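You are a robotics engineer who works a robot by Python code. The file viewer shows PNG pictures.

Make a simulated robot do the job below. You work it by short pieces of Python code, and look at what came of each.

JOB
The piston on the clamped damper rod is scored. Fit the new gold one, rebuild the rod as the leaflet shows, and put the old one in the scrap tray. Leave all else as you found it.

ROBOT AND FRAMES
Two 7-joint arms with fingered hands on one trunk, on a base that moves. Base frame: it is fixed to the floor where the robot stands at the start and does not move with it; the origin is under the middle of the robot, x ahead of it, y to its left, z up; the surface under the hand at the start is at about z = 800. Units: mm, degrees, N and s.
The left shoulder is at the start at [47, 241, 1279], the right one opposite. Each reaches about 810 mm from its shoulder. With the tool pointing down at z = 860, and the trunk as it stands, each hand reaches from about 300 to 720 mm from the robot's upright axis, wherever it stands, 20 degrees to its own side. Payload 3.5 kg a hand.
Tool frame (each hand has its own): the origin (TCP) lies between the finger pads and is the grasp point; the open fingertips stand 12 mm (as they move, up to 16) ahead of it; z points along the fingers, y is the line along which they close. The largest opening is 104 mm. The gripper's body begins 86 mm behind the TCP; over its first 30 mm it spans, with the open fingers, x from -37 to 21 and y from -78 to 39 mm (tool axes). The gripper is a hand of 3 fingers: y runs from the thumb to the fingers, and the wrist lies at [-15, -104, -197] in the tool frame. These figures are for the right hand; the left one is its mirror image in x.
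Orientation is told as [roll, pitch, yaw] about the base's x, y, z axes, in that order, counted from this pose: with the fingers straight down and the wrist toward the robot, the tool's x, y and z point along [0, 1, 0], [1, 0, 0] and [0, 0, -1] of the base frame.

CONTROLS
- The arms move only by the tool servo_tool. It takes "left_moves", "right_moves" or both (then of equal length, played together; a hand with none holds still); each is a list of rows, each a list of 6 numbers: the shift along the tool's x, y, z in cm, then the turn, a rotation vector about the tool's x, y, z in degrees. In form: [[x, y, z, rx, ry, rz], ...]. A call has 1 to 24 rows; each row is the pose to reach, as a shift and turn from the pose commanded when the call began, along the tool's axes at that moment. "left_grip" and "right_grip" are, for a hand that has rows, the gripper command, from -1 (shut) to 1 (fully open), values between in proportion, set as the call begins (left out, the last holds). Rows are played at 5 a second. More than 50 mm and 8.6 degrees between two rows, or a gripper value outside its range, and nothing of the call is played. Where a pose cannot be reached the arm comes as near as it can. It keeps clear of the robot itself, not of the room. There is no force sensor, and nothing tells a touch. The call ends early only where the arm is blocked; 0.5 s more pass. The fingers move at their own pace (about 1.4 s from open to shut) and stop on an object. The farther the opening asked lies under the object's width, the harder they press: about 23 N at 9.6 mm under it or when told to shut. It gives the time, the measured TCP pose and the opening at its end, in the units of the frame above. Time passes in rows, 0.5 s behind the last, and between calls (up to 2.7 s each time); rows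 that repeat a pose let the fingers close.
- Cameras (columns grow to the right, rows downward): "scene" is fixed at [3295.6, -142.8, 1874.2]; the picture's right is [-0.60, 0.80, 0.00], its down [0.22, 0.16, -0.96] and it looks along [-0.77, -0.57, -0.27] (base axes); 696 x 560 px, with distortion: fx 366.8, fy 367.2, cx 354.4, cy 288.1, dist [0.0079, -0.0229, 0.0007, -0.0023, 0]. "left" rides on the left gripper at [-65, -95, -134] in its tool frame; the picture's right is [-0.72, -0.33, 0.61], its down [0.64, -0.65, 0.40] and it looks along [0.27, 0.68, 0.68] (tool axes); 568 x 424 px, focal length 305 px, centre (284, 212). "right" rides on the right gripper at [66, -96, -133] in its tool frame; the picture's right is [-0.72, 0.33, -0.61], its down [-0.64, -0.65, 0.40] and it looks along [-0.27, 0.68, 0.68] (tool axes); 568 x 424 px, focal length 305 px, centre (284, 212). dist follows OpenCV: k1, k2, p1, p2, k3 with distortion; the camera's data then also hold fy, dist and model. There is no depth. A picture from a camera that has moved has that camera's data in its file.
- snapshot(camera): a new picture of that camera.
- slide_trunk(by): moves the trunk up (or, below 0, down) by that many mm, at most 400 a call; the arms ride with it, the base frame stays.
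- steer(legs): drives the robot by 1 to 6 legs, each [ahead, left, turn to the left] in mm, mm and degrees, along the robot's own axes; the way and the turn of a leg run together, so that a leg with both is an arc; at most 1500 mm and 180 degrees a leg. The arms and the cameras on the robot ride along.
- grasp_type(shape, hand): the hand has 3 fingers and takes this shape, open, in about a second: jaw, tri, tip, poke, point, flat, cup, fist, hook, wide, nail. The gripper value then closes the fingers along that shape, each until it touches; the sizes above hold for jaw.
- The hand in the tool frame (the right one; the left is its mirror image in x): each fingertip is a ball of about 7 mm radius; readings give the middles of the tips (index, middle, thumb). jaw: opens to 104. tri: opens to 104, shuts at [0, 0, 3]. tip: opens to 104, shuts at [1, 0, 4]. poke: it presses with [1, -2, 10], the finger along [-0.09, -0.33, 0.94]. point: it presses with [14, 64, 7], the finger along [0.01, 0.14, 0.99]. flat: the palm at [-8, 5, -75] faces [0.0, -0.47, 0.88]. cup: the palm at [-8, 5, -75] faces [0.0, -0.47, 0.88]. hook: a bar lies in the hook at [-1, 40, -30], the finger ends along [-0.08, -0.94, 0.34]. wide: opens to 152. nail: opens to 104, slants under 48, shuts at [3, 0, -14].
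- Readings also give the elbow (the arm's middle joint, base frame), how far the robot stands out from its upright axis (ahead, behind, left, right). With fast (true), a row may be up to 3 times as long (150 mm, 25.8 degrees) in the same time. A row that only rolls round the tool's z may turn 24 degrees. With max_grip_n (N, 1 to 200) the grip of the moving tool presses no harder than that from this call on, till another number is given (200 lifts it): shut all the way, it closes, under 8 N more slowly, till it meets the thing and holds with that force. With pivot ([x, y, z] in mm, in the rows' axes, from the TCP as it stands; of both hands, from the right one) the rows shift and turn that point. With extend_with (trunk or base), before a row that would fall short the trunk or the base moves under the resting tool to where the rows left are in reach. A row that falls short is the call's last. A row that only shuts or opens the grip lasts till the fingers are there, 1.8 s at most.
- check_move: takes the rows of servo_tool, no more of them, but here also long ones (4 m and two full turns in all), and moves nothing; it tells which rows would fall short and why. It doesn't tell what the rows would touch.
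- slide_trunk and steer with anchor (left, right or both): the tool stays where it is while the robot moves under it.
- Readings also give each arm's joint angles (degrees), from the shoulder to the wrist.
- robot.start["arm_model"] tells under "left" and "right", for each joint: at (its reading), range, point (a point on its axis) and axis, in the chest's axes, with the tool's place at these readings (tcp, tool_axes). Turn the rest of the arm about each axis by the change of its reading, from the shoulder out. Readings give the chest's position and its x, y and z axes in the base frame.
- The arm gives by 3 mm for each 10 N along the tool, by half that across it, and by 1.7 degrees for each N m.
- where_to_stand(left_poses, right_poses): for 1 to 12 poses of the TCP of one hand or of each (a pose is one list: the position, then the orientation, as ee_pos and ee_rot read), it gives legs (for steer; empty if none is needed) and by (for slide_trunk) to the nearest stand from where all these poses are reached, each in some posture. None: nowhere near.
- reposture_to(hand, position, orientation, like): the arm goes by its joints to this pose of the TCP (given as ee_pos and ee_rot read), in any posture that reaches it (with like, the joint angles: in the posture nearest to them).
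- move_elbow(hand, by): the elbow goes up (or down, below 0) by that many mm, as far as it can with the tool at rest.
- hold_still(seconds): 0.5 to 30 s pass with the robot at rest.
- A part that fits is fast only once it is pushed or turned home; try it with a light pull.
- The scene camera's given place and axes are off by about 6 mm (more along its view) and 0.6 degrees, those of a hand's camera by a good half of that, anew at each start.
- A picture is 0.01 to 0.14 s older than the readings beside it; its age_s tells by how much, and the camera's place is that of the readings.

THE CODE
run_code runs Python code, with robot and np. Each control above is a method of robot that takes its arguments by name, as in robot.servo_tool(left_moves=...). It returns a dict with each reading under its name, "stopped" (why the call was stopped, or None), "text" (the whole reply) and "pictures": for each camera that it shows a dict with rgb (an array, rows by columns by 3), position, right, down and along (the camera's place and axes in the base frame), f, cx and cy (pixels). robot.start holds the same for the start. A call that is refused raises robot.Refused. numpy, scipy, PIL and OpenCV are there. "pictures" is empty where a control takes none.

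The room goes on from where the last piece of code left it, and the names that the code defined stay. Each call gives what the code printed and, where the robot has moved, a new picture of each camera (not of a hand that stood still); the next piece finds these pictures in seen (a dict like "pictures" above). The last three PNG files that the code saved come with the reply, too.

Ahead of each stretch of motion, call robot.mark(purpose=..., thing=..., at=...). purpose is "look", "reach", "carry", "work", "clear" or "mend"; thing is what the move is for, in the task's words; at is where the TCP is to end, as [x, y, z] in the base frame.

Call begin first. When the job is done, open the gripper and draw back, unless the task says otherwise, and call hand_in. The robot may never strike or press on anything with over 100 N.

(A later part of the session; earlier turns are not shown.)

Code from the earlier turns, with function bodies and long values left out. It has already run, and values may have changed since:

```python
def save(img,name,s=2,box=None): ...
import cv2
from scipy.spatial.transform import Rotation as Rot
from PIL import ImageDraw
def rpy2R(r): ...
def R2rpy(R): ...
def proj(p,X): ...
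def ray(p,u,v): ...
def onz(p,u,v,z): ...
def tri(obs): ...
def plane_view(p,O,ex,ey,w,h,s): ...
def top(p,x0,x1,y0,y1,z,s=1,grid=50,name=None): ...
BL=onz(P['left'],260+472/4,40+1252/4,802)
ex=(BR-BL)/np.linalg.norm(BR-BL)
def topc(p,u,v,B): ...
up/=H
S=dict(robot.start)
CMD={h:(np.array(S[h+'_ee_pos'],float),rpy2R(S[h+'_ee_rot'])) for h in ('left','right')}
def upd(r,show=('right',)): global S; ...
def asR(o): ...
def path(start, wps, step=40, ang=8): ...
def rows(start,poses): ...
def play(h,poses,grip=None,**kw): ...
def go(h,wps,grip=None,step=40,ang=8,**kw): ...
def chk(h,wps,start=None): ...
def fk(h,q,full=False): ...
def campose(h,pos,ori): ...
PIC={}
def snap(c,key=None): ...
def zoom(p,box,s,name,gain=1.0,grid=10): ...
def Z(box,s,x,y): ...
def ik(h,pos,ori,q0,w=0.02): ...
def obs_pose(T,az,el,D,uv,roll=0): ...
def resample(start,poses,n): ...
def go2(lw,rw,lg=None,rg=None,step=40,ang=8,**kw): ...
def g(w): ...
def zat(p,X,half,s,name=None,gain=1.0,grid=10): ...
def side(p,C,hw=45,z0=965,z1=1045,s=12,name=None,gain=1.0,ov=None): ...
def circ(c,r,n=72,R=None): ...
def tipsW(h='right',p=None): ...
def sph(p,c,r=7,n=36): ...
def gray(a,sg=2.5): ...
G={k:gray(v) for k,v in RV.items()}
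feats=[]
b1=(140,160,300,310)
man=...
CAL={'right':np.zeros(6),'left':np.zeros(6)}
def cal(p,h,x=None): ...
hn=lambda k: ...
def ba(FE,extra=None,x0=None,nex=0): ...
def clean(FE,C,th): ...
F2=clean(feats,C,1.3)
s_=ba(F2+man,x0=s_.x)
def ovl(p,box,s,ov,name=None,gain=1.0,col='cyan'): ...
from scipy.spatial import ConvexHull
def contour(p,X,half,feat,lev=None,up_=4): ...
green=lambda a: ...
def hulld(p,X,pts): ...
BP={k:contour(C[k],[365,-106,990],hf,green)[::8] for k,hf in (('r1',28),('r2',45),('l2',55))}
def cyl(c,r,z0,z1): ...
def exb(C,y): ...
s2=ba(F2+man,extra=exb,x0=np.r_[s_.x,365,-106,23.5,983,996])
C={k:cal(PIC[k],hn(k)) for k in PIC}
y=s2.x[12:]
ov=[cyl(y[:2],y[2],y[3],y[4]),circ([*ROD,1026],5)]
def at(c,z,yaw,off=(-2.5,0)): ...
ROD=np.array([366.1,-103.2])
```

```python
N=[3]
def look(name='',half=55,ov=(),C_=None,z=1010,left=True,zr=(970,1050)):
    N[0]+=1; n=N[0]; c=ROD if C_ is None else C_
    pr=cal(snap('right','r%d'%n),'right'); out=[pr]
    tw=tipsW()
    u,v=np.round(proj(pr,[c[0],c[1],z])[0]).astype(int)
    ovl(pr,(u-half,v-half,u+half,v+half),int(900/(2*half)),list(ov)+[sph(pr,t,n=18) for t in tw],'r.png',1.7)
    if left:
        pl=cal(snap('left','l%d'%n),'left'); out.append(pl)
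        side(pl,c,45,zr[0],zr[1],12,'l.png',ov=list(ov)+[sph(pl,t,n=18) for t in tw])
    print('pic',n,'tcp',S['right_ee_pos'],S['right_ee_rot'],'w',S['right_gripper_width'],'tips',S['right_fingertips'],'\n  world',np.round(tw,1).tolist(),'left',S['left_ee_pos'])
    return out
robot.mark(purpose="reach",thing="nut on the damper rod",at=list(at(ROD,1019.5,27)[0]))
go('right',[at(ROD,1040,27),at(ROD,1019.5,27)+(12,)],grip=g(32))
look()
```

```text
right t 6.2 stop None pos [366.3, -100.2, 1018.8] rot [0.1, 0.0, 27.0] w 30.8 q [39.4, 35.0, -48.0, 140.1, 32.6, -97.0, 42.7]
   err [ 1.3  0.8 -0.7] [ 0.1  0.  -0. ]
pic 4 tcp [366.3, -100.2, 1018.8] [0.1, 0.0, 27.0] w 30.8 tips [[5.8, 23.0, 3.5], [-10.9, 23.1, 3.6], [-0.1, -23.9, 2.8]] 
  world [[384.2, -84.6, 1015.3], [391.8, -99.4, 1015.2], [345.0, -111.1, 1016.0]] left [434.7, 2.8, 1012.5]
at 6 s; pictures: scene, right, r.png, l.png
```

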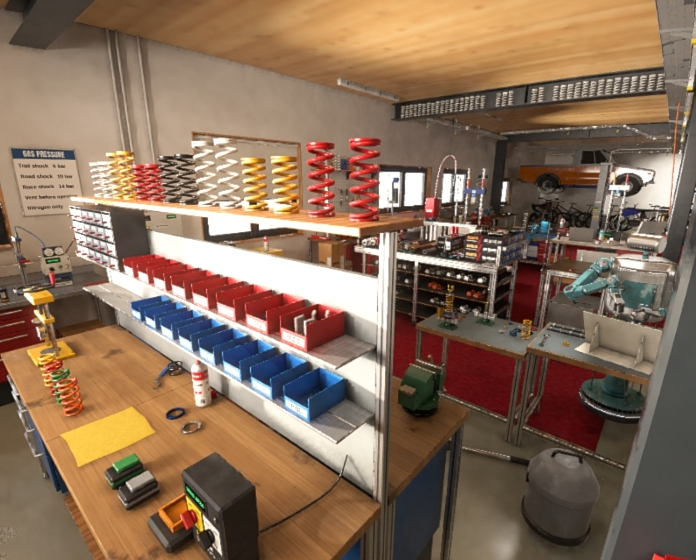

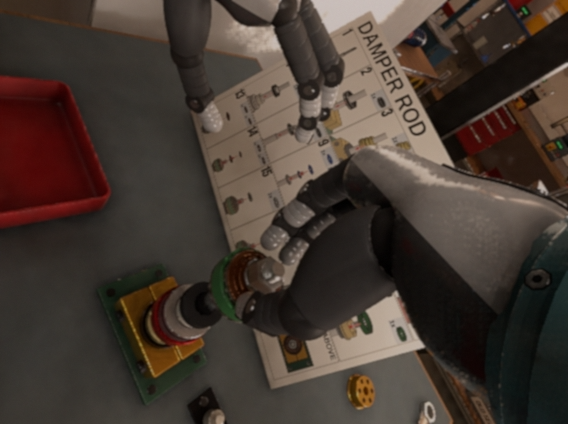

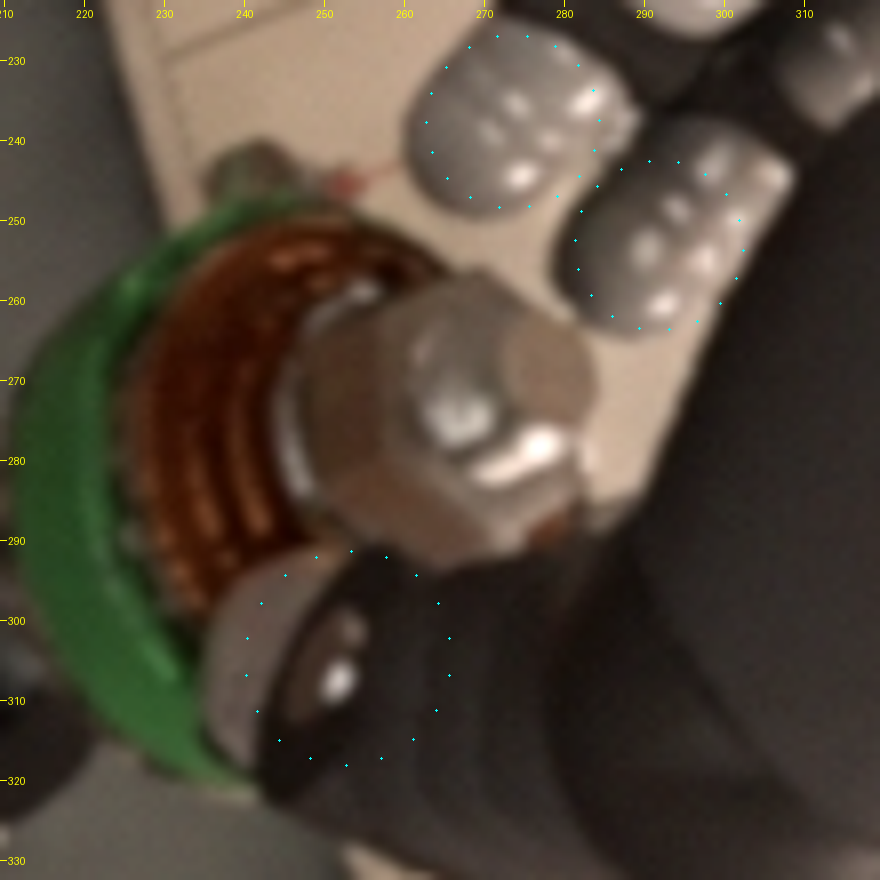

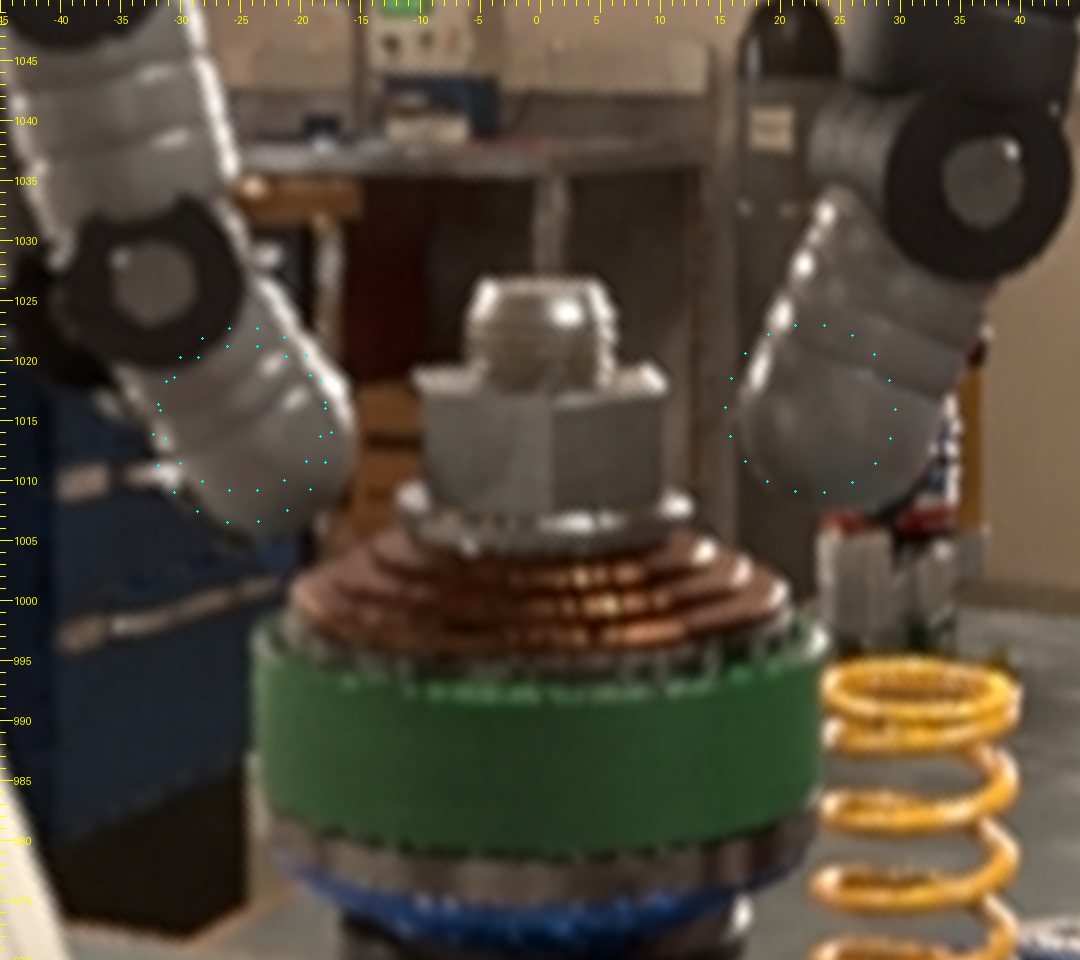

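```python
robot.mark(purpose="work",thing="nut on the damper rod",at=list(at(ROD,1024,27)[0]))
go('right',[at(ROD,1020,27)],grip=-1,max_grip_n=15)
print(S['right_fingertips'])
go('right',[at(ROD,1024,27)+(2,)])
look()
```

```text
right t 7.5 stop None pos [365.3, -101.1, 1019.1] rot [0.1, 0.0, 27.1] w 11.3 q [39.5, 35.1, -47.9, 140.2, 32.9, -97.0, 42.7]
   err [ 0.3 -0.1 -0.9] [0.1 0.  0.1]
[[5.8, 14.5, 4.1], [-10.9, 13.9, 3.7], [-0.8, -12.9, 2.9]]
right t 8.6 stop None pos [365.2, -100.8, 1026.8] rot [0.3, -0.3, 26.9] w 10.6 q [40.4, 34.7, -47.2, 140.7, 33.8, -98.3, 43.2]
   err [0.2 0.2 2.8] [ 0.4 -0.1 -0.1]
pic 5 tcp [365.2, -100.8, 1026.8] [0.3, -0.3, 26.9] w 10.6 tips [[6.3, 10.0, 3.2], [-11.7, 13.1, 4.3], [0.8, -7.3, 1.1]] 
  world [[371.3, -90.6, 1023.7], [382.2, -105.3, 1022.5], [358.3, -103.4, 1025.7]] left [434.4, 3.0, 1012.4]
at 9 s; pictures: scene, right, r.png, l.png
```

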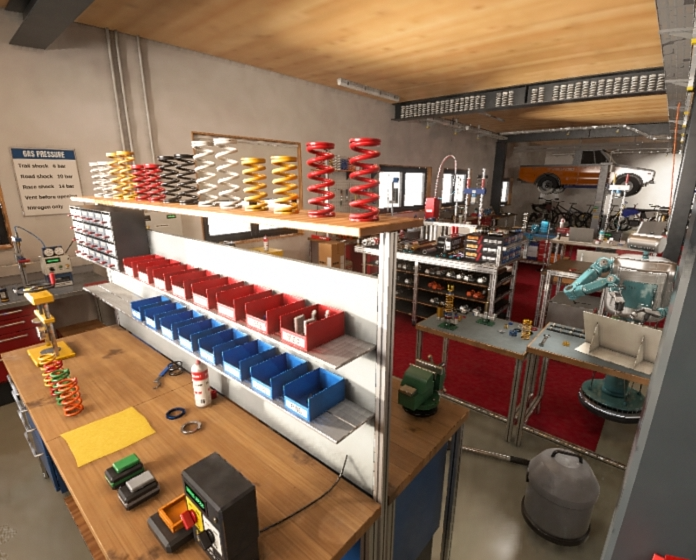

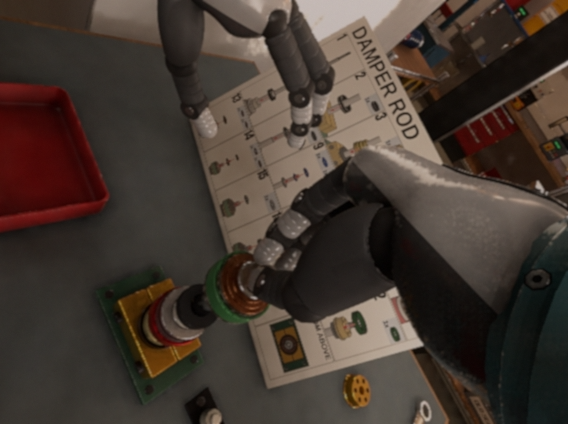

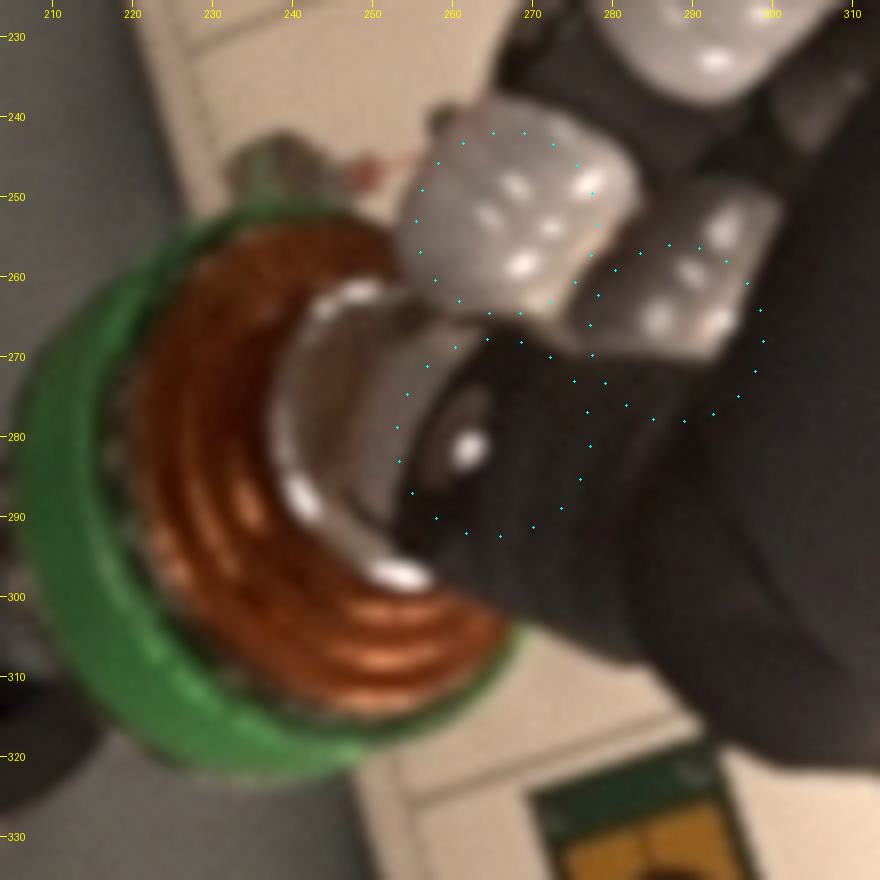

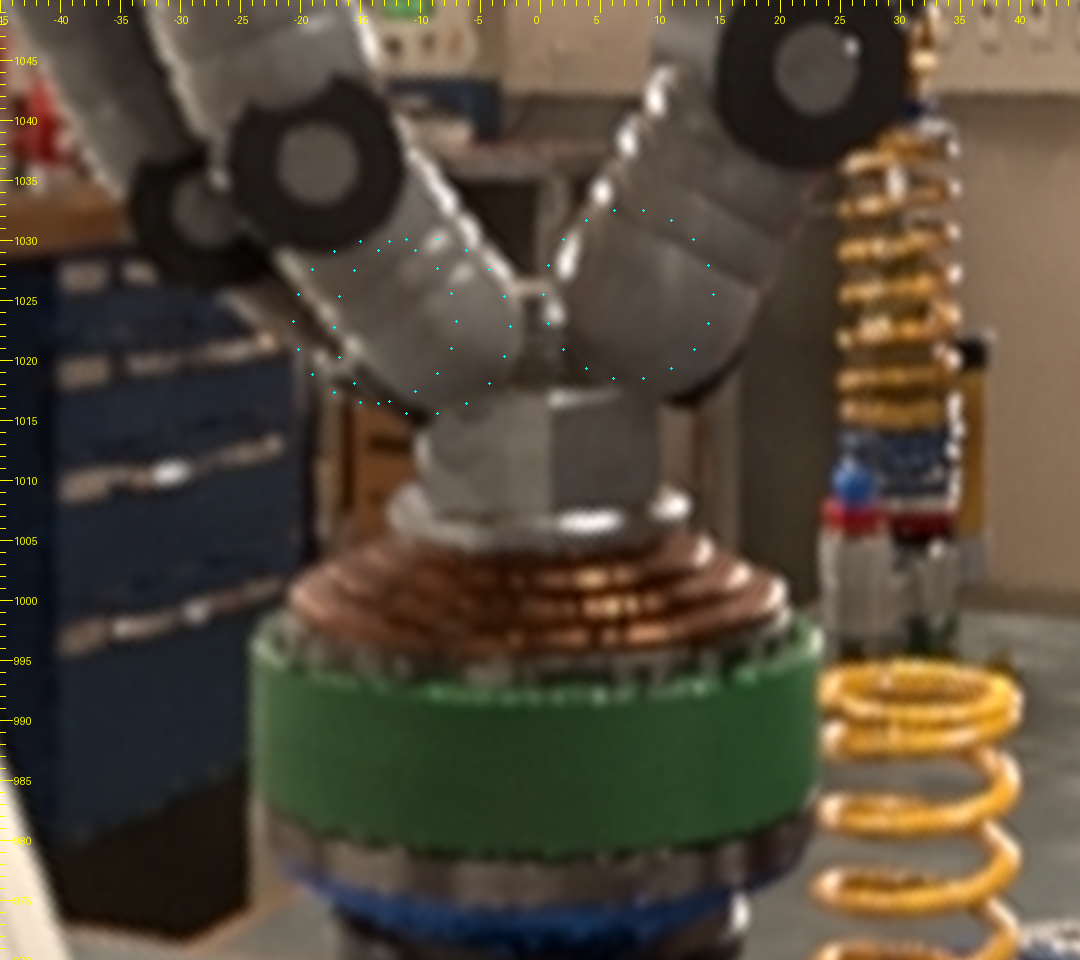

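```python
OFFN=(-2.2,1.3)
def turn(c,z0,z1,a0,a1,off=OFFN,st=15):
    n=int(np.ceil(abs(a1-a0)/st)); out=[]
    for i in range(1,n+1):
        p,o=at(c,z0+(z1-z0)*i/n,a0+(a1-a0)*i/n,off); out.append((p,rpy2R(o)))
    return out
robot.mark(purpose="reach",thing="nut on the damper rod",at=list(at(ROD,1018.8,27,OFFN)[0]))
go('right',[at(ROD,1025,27,OFFN),at(ROD,1024,27,OFFN),at(ROD,1018.8,27,OFFN)+(3,)],grip=g(30))
go('right',[at(ROD,1018.8,27,OFFN)],grip=-1,max_grip_n=20)
print(S['right_fingertips'])
look()
```

```text
right t 9.6 stop None pos [362.8, -103.2, 1018.7] rot [0.1, 0.0, 27.0] w 30.6 q [39.0, 35.6, -47.8, 140.7, 32.6, -96.9, 42.8]
   err [-1.1 -1.4 -0.1] [ 0.1  0.  -0. ]
right t 11.5 stop None pos [358.6, -102.5, 1023.7] rot [0.4, 0.2, 27.0] w 12.5 q [39.4, 35.4, -47.3, 141.1, 33.8, -97.9, 43.3]
   err [-5.3 -0.7  4.9] [ 0.3  0.4 -0. ]
[[6.4, 12.9, 2.9], [-10.6, 14.9, 6.3], [0.4, -2.7, -0.1]]
pic 6 tcp [358.6, -102.5, 1023.7] [0.4, 0.2, 27.0] w 12.5 tips [[6.4, 12.9, 2.9], [-10.6, 14.9, 6.3], [0.4, -2.7, -0.1]] 
  world [[367.2, -90.9, 1020.8], [376.6, -105.2, 1017.3], [356.0, -103.4, 1023.8]] left [433.6, 1.9, 1013.4]
at 12 s; pictures: scene, right, r.png, l.png
```

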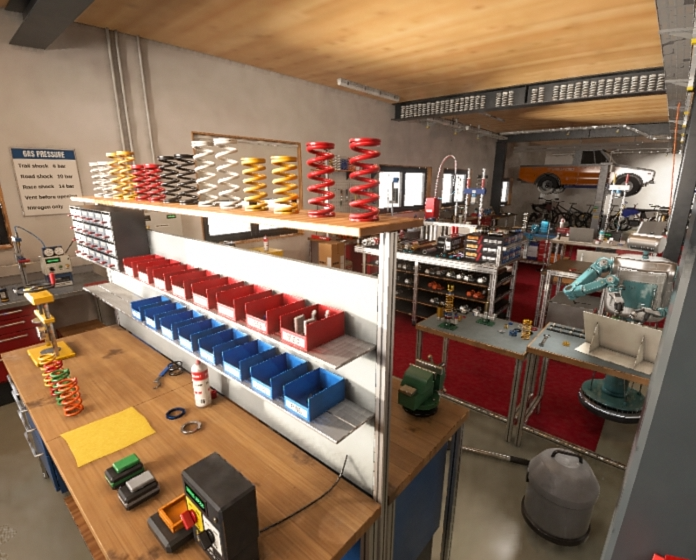

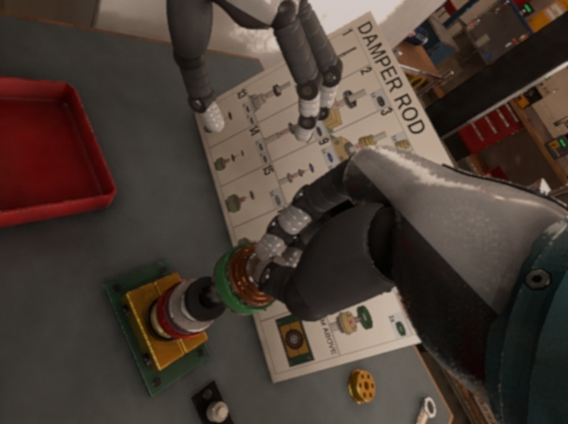

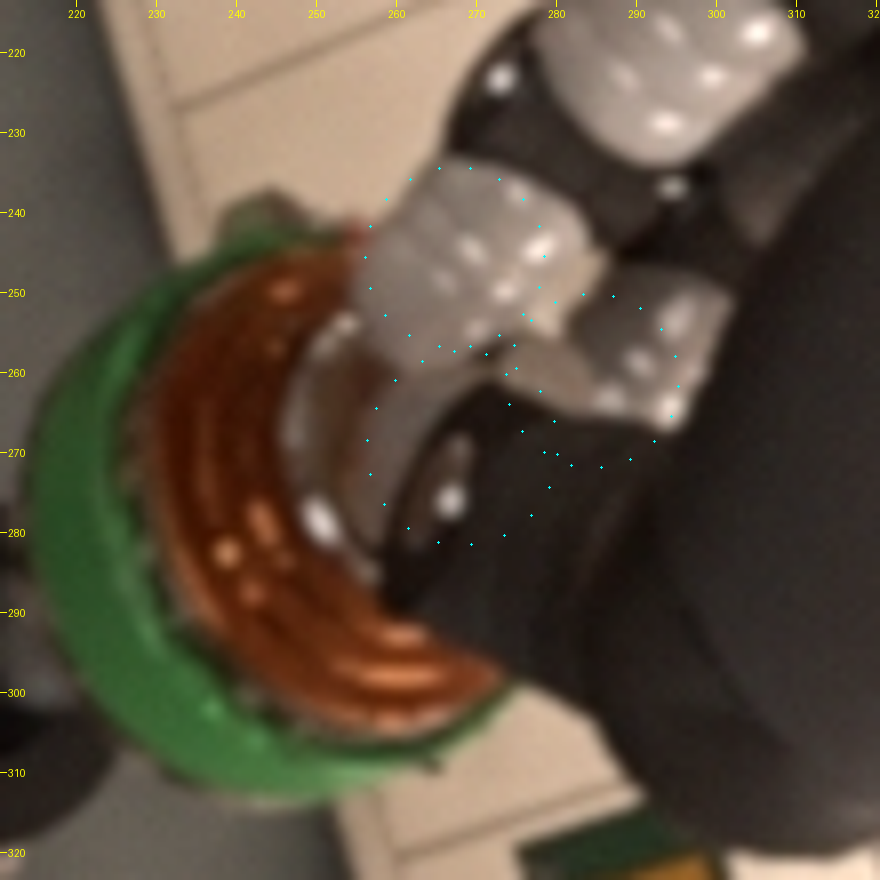

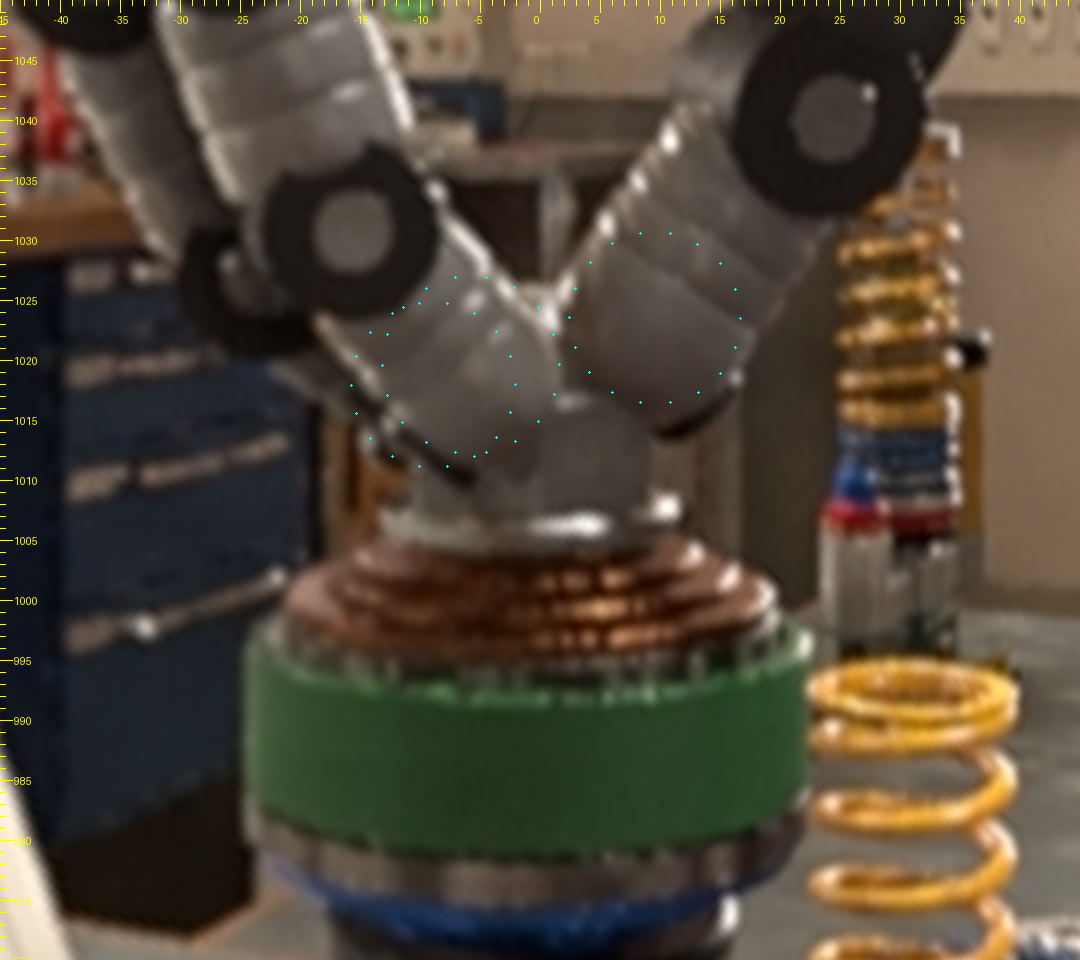

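```python
robot.mark(purpose="mend",thing="nut on the damper rod",at=list(at(ROD,1018.3,27,(-2.2,0))[0]))
go('right',[at(ROD,1022,27,(-2.2,0)),at(ROD,1022,27,(-2.2,0)),at(ROD,1018.3,27,(-2.2,0))+(2,)],grip=g(26))
look()
for k,p in PIC.items():
    if k[0]=='l': print(k,p['tcp'],p['position'],p['along'],p['right'])
for k,p in PIC.items():
    if k[0]=='r': print(k,p['tcp'],np.round(p['position']-p['R']@np.array([65.5,-96,-133.3]),1))
```

```text
right t 12.7 stop None pos [366.1, -100.9, 1017.4] rot [0.2, -0.1, 27.0] w 26.1 q [39.1, 35.3, -48.0, 140.2, 32.4, -96.7, 42.7]
   err [ 1.   0.3 -0.9] [0.2 0.  0. ]
pic 7 tcp [366.1, -100.9, 1017.4] [0.2, -0.1, 27.0] w 26.1 tips [[6.4, 20.1, 3.6], [-10.4, 20.7, 3.9], [-0.2, -21.2, 2.8]] 
  world [[381.1, -86.1, 1013.9], [389.3, -100.8, 1013.5], [347.3, -110.7, 1014.6]] left [435.6, 2.3, 1012.3]
l2 [ 434.5    3.  1012. ] [ 287.7   98.3 1045.8] [ 0.773  -0.6339 -0.0262] [-0.4817 -0.5595 -0.6745]
l0 [ 521.1   51.8 1211.3] [ 425.4  -12.1 1346.8] [ 0.6826  0.2711 -0.6787] [-0.3263 -0.7178 -0.615 ]
l4 [ 434.7    2.8 1012.5] [ 287.8   98.3 1046.4] [ 0.7734 -0.6333 -0.0281] [-0.4834 -0.5604 -0.6725]
l5 [ 434.4    3.  1012.4] [ 287.5   98.4 1046.2] [ 0.7735 -0.6332 -0.0279] [-0.4832 -0.5605 -0.6726]
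l6 [ 433.6    1.9 1013.4] [ 287.8   96.5 1046.4] [ 0.7734 -0.6333 -0.0282] [-0.4824 -0.5591 -0.6744]
l7 [ 435.6    2.3 1012.3] [ 289.    96.6 1046.8] [ 0.773  -0.6337 -0.0294] [-0.4834 -0.5585 -0.6741]
r1 [ 340.6 -262.4 1128.2] [ 340.9 -262.3 1128.6]
r0 [ 412.3 -389.4 1164.1] [ 412.6 -389.4 1163. ]
r2 [ 362.1 -107.7 1057.2] [ 361.9 -108.2 1057.7]
r4 [ 366.3 -100.2 1018.8] [ 366.1 -100.7 1017.8]
r5 [ 365.2 -100.8 1026.8] [ 365.5 -100.  1026.3]
r6 [ 358.6 -102.5 1023.7] [ 358.7 -104.4 1022.7]
r7 [ 366.1 -100.9 1017.4] [ 364.1 -101.2 1016. ]
at 13 s; pictures: scene, right, r.png, l.png
```

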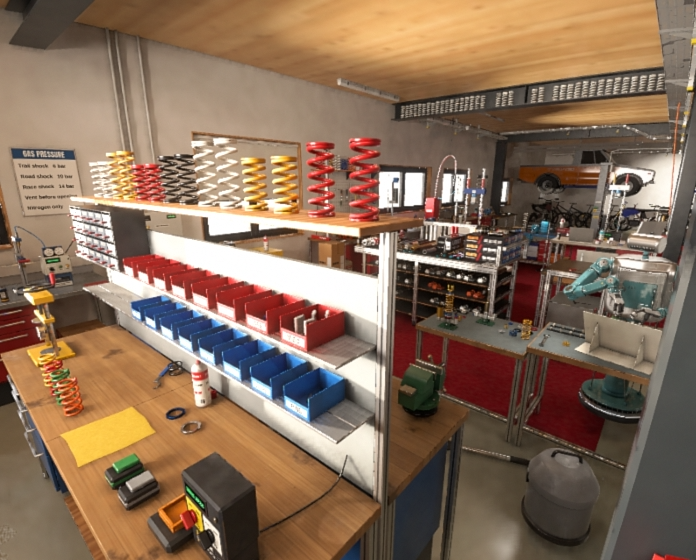

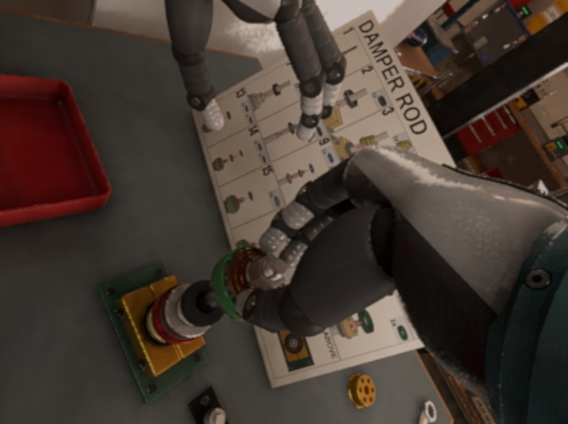

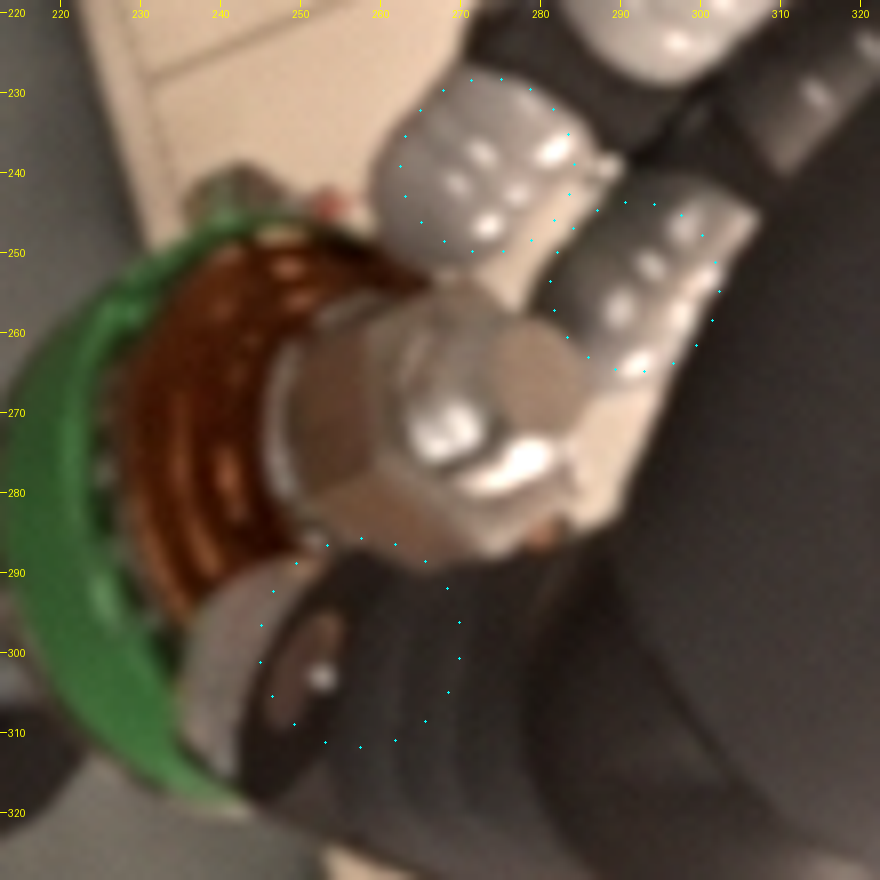

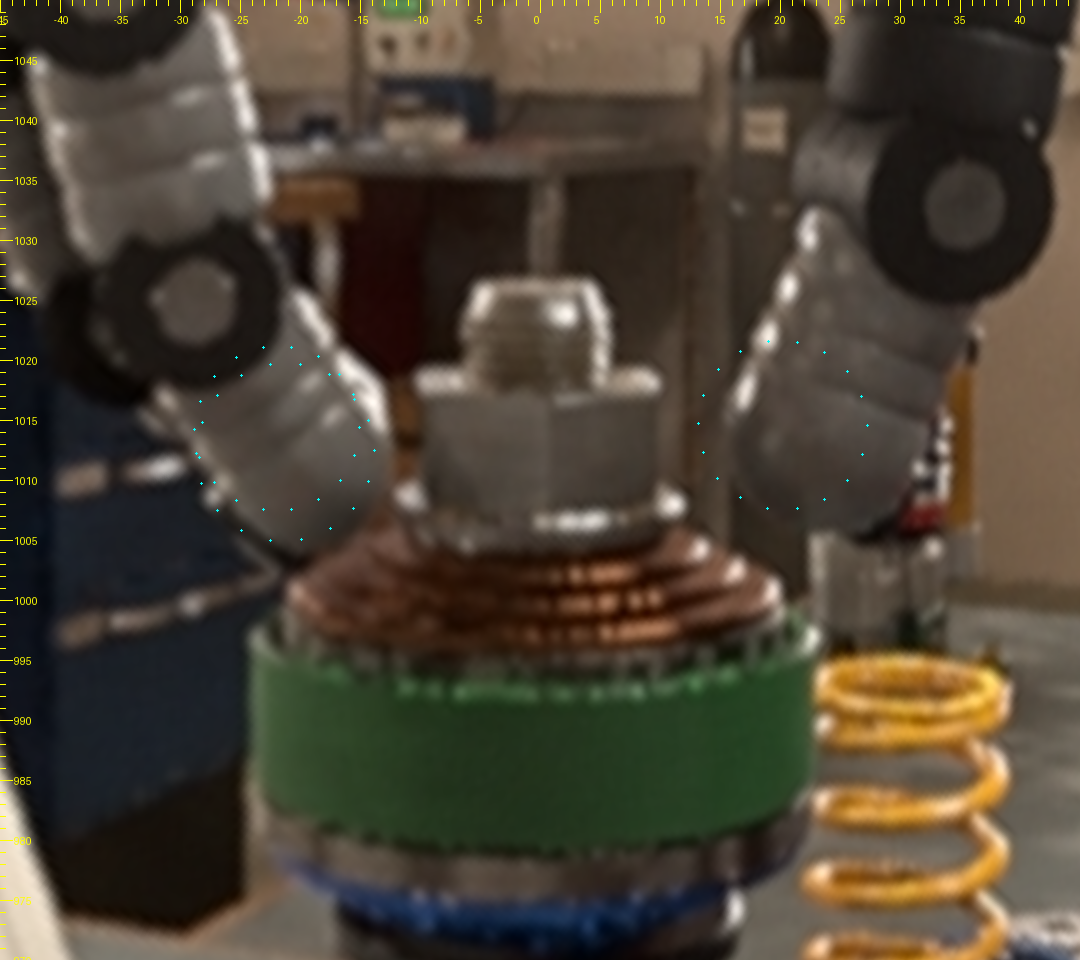

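```python
OFFN=(-2.2,-0.3)
robot.mark(purpose="work",thing="nut on the damper rod",at=list(at(ROD,1018,57,OFFN)[0]))
go('right',[at(ROD,1018,27,OFFN)],grip=g(8),max_grip_n=12)
print(S['right_fingertips'])
if S['right_ee_pos'][2]<1020:
    play('right',turn(ROD,1018,1018.2,27,57,OFFN,10))
look()
```

```text
right t 14.0 stop None pos [363.3, -102.6, 1018.5] rot [0.2, -0.2, 27.1] w 15.3 q [39.2, 35.2, -47.8, 140.4, 32.7, -96.9, 42.7]
   err [-2.1 -1.5  0.5] [ 0.3 -0.1  0.1]
[[6.5, 12.3, 3.3], [-11.9, 15.2, 4.0], [-0.5, -10.1, 1.1]]
right t 15.1 stop None pos [362.7, -101.7, 1020.9] rot [0.1, -0.2, 57.1] w 12.9 q [42.2, 42.5, -45.0, 133.6, 56.9, -79.9, 11.9]
   err [-1.7  0.1  2.7] [ 0.2 -0.   0.1]
pic 8 tcp [362.7, -101.7, 1020.9] [0.1, -0.2, 57.1] w 12.9 tips [[6.4, 8.7, 2.0], [-10.9, 12.5, 4.3], [4.0, -8.6, 1.2]] 
  world [[362.1, -90.9, 1018.9], [378.6, -97.1, 1016.6], [354.7, -106.7, 1019.7]] left [434.3, 2.7, 1013.1]
at 15 s; pictures: scene, right, r.png, l.png
```

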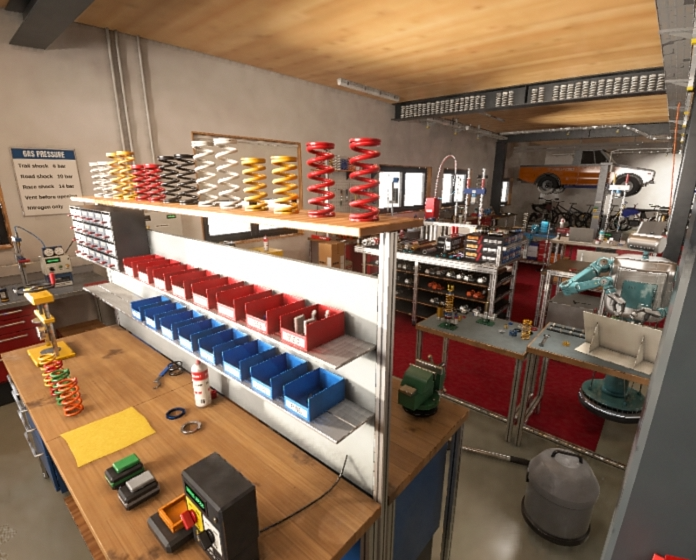

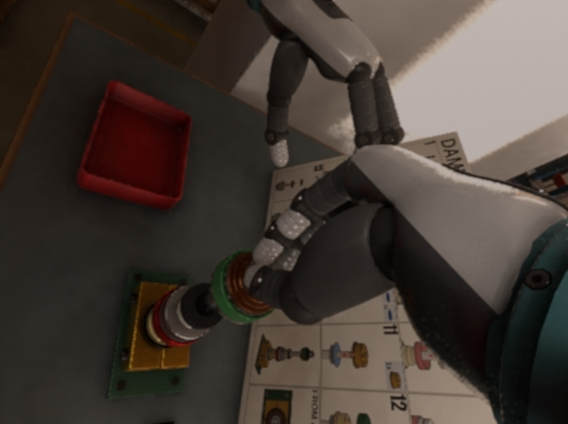

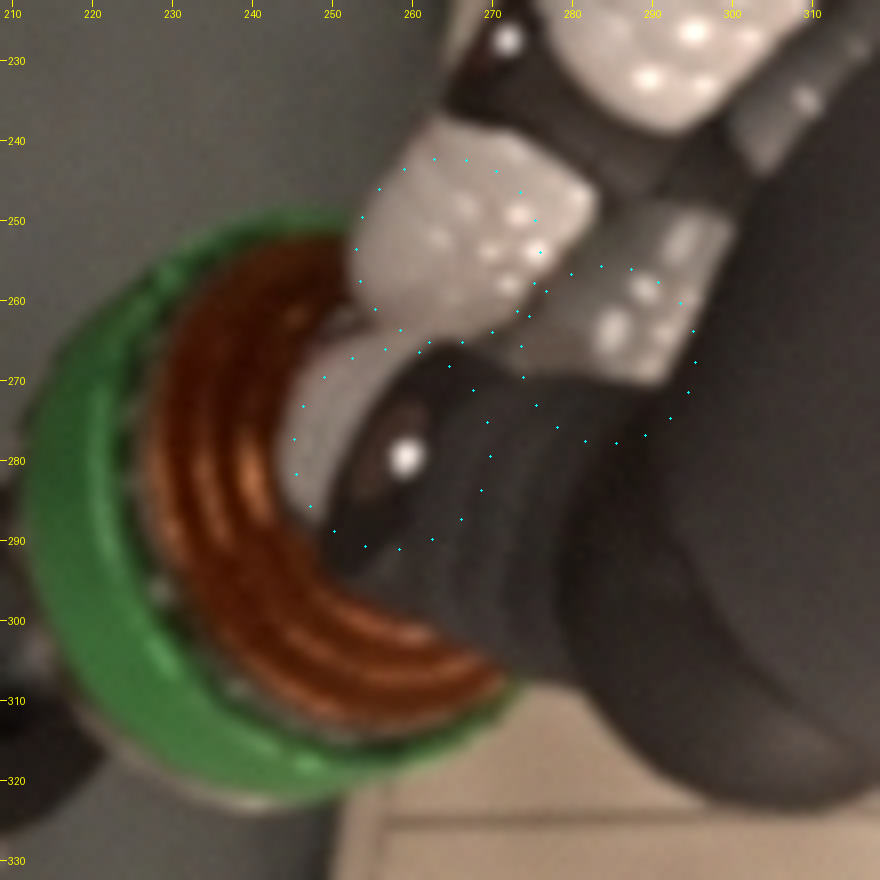

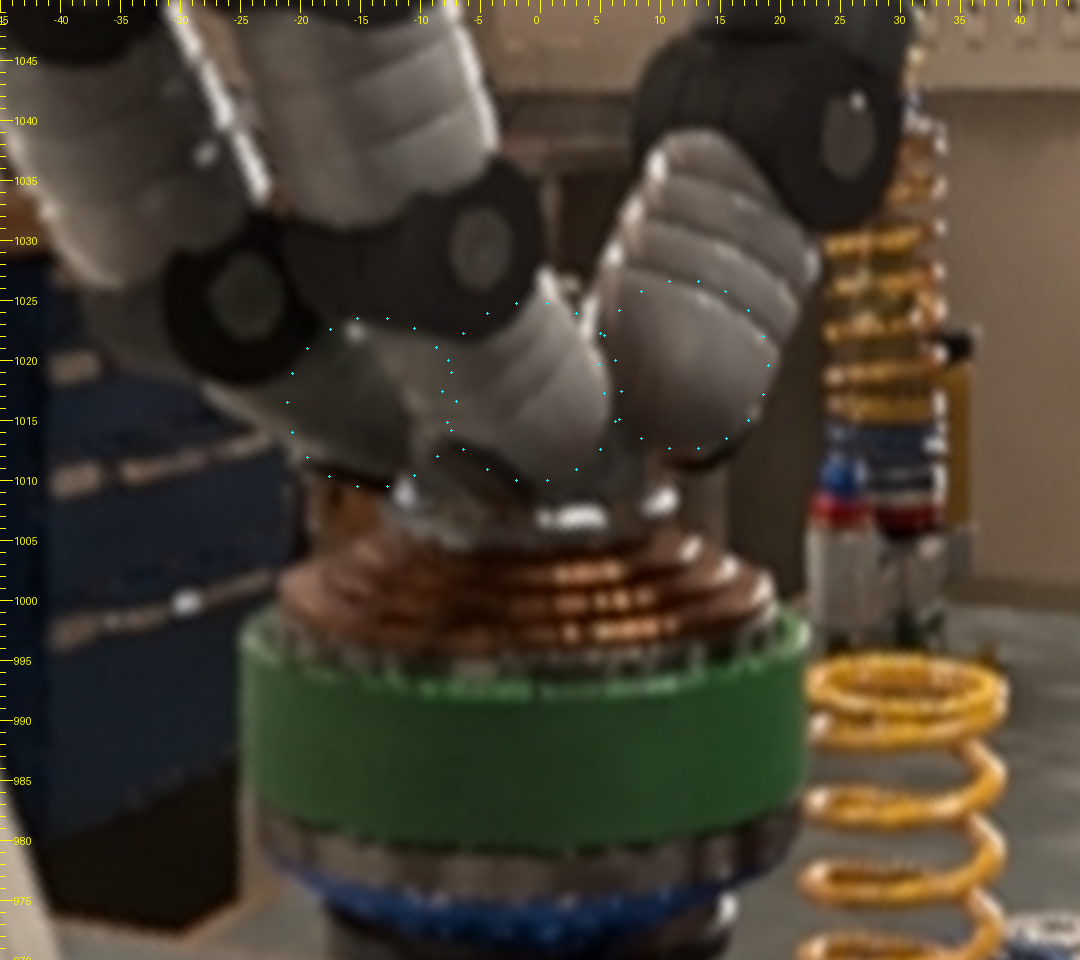

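```python
LFIX=None
ls=[PIC[k] for k in ('l2','l4','l5','l7','l8')]
lp=np.mean([p['position'] for p in ls],0); lM=Rot.from_matrix([np.c_[p['right'],p['down'],p['along']] for p in ls]).mean().as_matrix()
print(lp, np.mean([p['tcp'] for p in ls],0), CMD['left'][0])
robot.mark(purpose="mend",thing="nut on the damper rod",at=list(at(ROD,1018,57,OFFN)[0]))
go('right',[at(ROD,1018,57,OFFN)],grip=g(27))
look()
p=cal(PIC['r%d'%N[0]],'right')
top(p,ROD[0]-25,ROD[0]+25,ROD[1]-25,ROD[1]+25,1018,16,grid=10).point(lambda v:min(255,v*1.8)).save('a.png')
```

```text
[ 288.16   97.84 1046.38] [ 434.7     2.76 1012.46] [ 435.    0. 1013.]
right t 16.3 stop None pos [363.5, -103.9, 1016.3] rot [0.0, -0.1, 57.1] w 25.7 q [41.8, 42.7, -45.1, 133.5, 56.6, -79.5, 11.6]
   err [-0.9 -2.1 -1.7] [ 0.1 -0.1  0.1]
pic 9 tcp [363.5, -103.9, 1016.3] [0.0, -0.1, 57.1] w 25.7 tips [[6.3, 19.4, 3.8], [-11.1, 22.6, 4.5], [0.8, -20.3, 2.5]] 
  world [[368.8, -84.2, 1012.5], [385.1, -90.9, 1011.8], [351.8, -120.5, 1013.8]] left [434.8, 2.6, 1013.2]
at 16 s; pictures: scene, right, r.png, l.png, a.png
```

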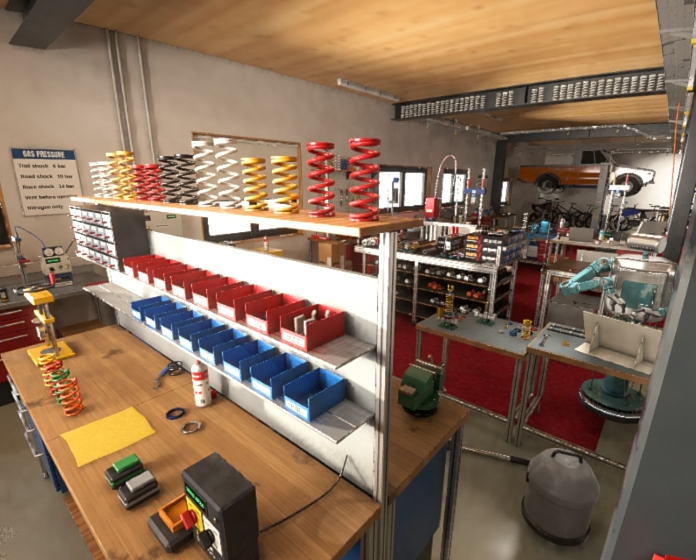

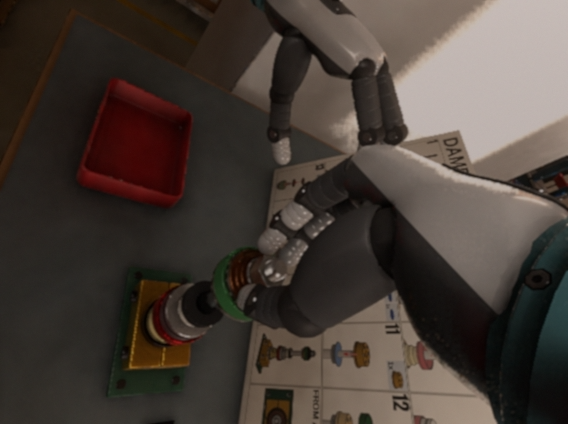

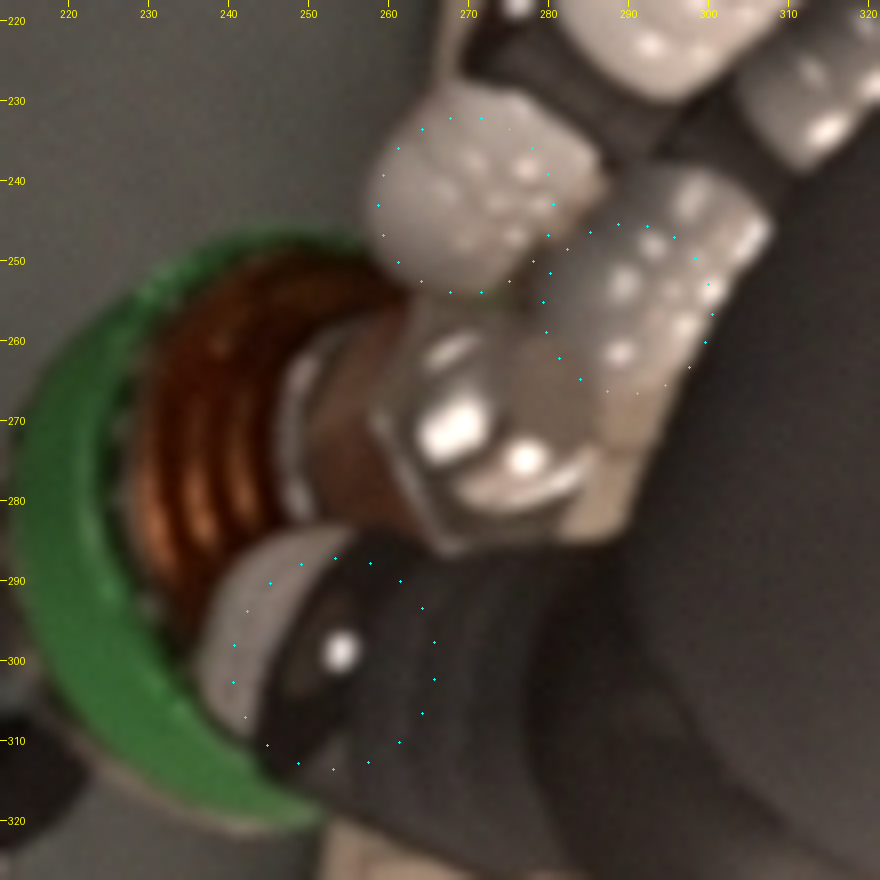

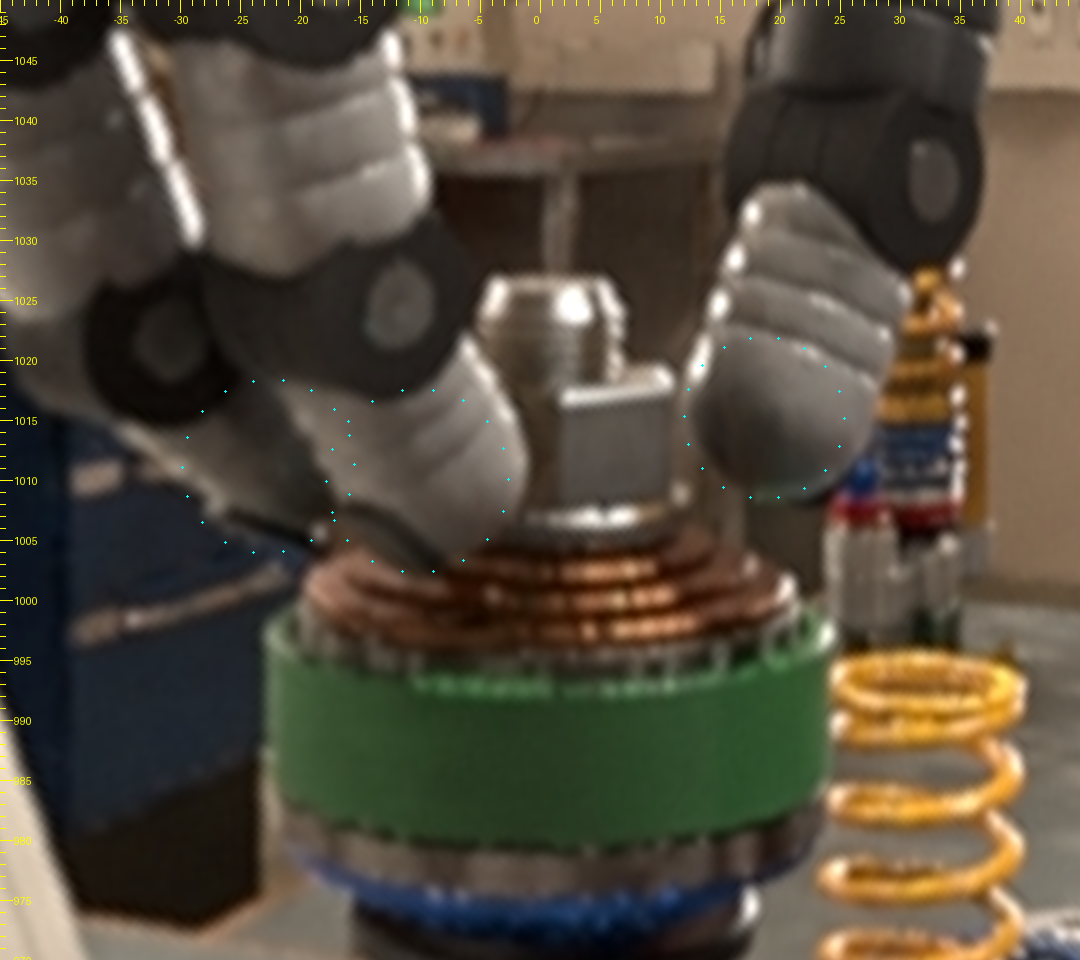

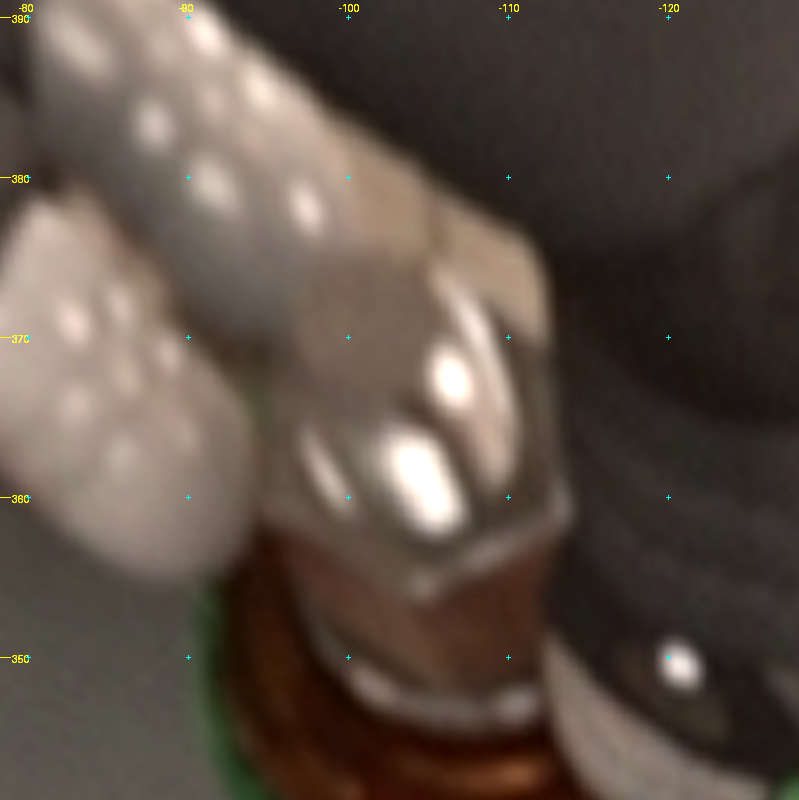

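```python
def gp(c,z,yaw,G=(-2.2,1.0,3.0),pitch=0,roll=0):
    o=[roll,pitch,yaw]; R=rpy2R(o); return (np.array([c[0],c[1],z])-R@np.array(G),o)
def turn2(c,z0,z1,a0,a1,G=(-2.2,1.0,3.0),pitch=-5,st=8):
    n=int(np.ceil(abs(a1-a0)/st)); out=[]
    for i in range(1,n+1):
        p,o=gp(c,z0+(z1-z0)*i/n,a0+(a1-a0)*i/n,G,pitch); out.append((p,rpy2R(o)))
    return out
ps=turn2(ROD,1012.3,1012.3,57,137)
print(robot.check_move(right_moves=rows(CMD['right'],ps))['text'])
robot.mark(purpose="work",thing="nut on the damper rod",at=list(ps[-1][0]))
go('right',[gp(ROD,1012.3,57,pitch=-5)],grip=g(4),max_grip_n=18)
print(S['right_fingertips'],np.round(tipsW(),1))
if tipsW()[:,2].max()<1017.5:
    play('right',ps)
look()
```

```text
every row is in reach
right fingertips at the last pose, as now bent (base frame): [[347.0, -98.0, 1013.0], [356.0, -83.0, 1013.0], [379.0, -120.0, 1010.0]]
right t 17.0 stop None pos [361.6, -102.8, 1016.5] rot [-0.1, -5.2, 57.2] w 13.7 q [37.1, 45.9, -42.9, 135.4, 55.3, -72.4, 9.8]
   err [-2.   0.3  1.3] [ 0.1 -0.2  0.2]
[[7.0, 14.2, 4.9], [-10.6, 15.8, 3.8], [0.4, -15.8, 3.6]] [[ 363.6  -86.8 1012.9]
 [ 379.2  -95.  1014.2]
 [ 352.9 -115.5 1011.5]]
right t 19.6 stop None pos [363.4, -111.1, 1018.6] rot [-0.1, -4.8, 136.9] w 7.6 q [58.0, 30.6, -52.2, 97.2, 102.7, -101.0, -74.3]
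   err [-2.1 -5.4  3.4] [-0.1 -0.2 -0.1]
pic 10 tcp [363.4, -111.1, 1018.6] [-0.1, -4.8, 136.9] w 7.6 tips [[6.4, 1.9, 0.6], [-11.3, 14.0, 4.0], [0.4, -6.7, 1.1]] 
  world [[357.6, -114.4, 1018.1], [360.7, -93.1, 1015.8], [367.9, -115.9, 1016.9]] left [435.4, 1.7, 1011.6]
at 20 s; pictures: scene, right, r.png, l.png
```

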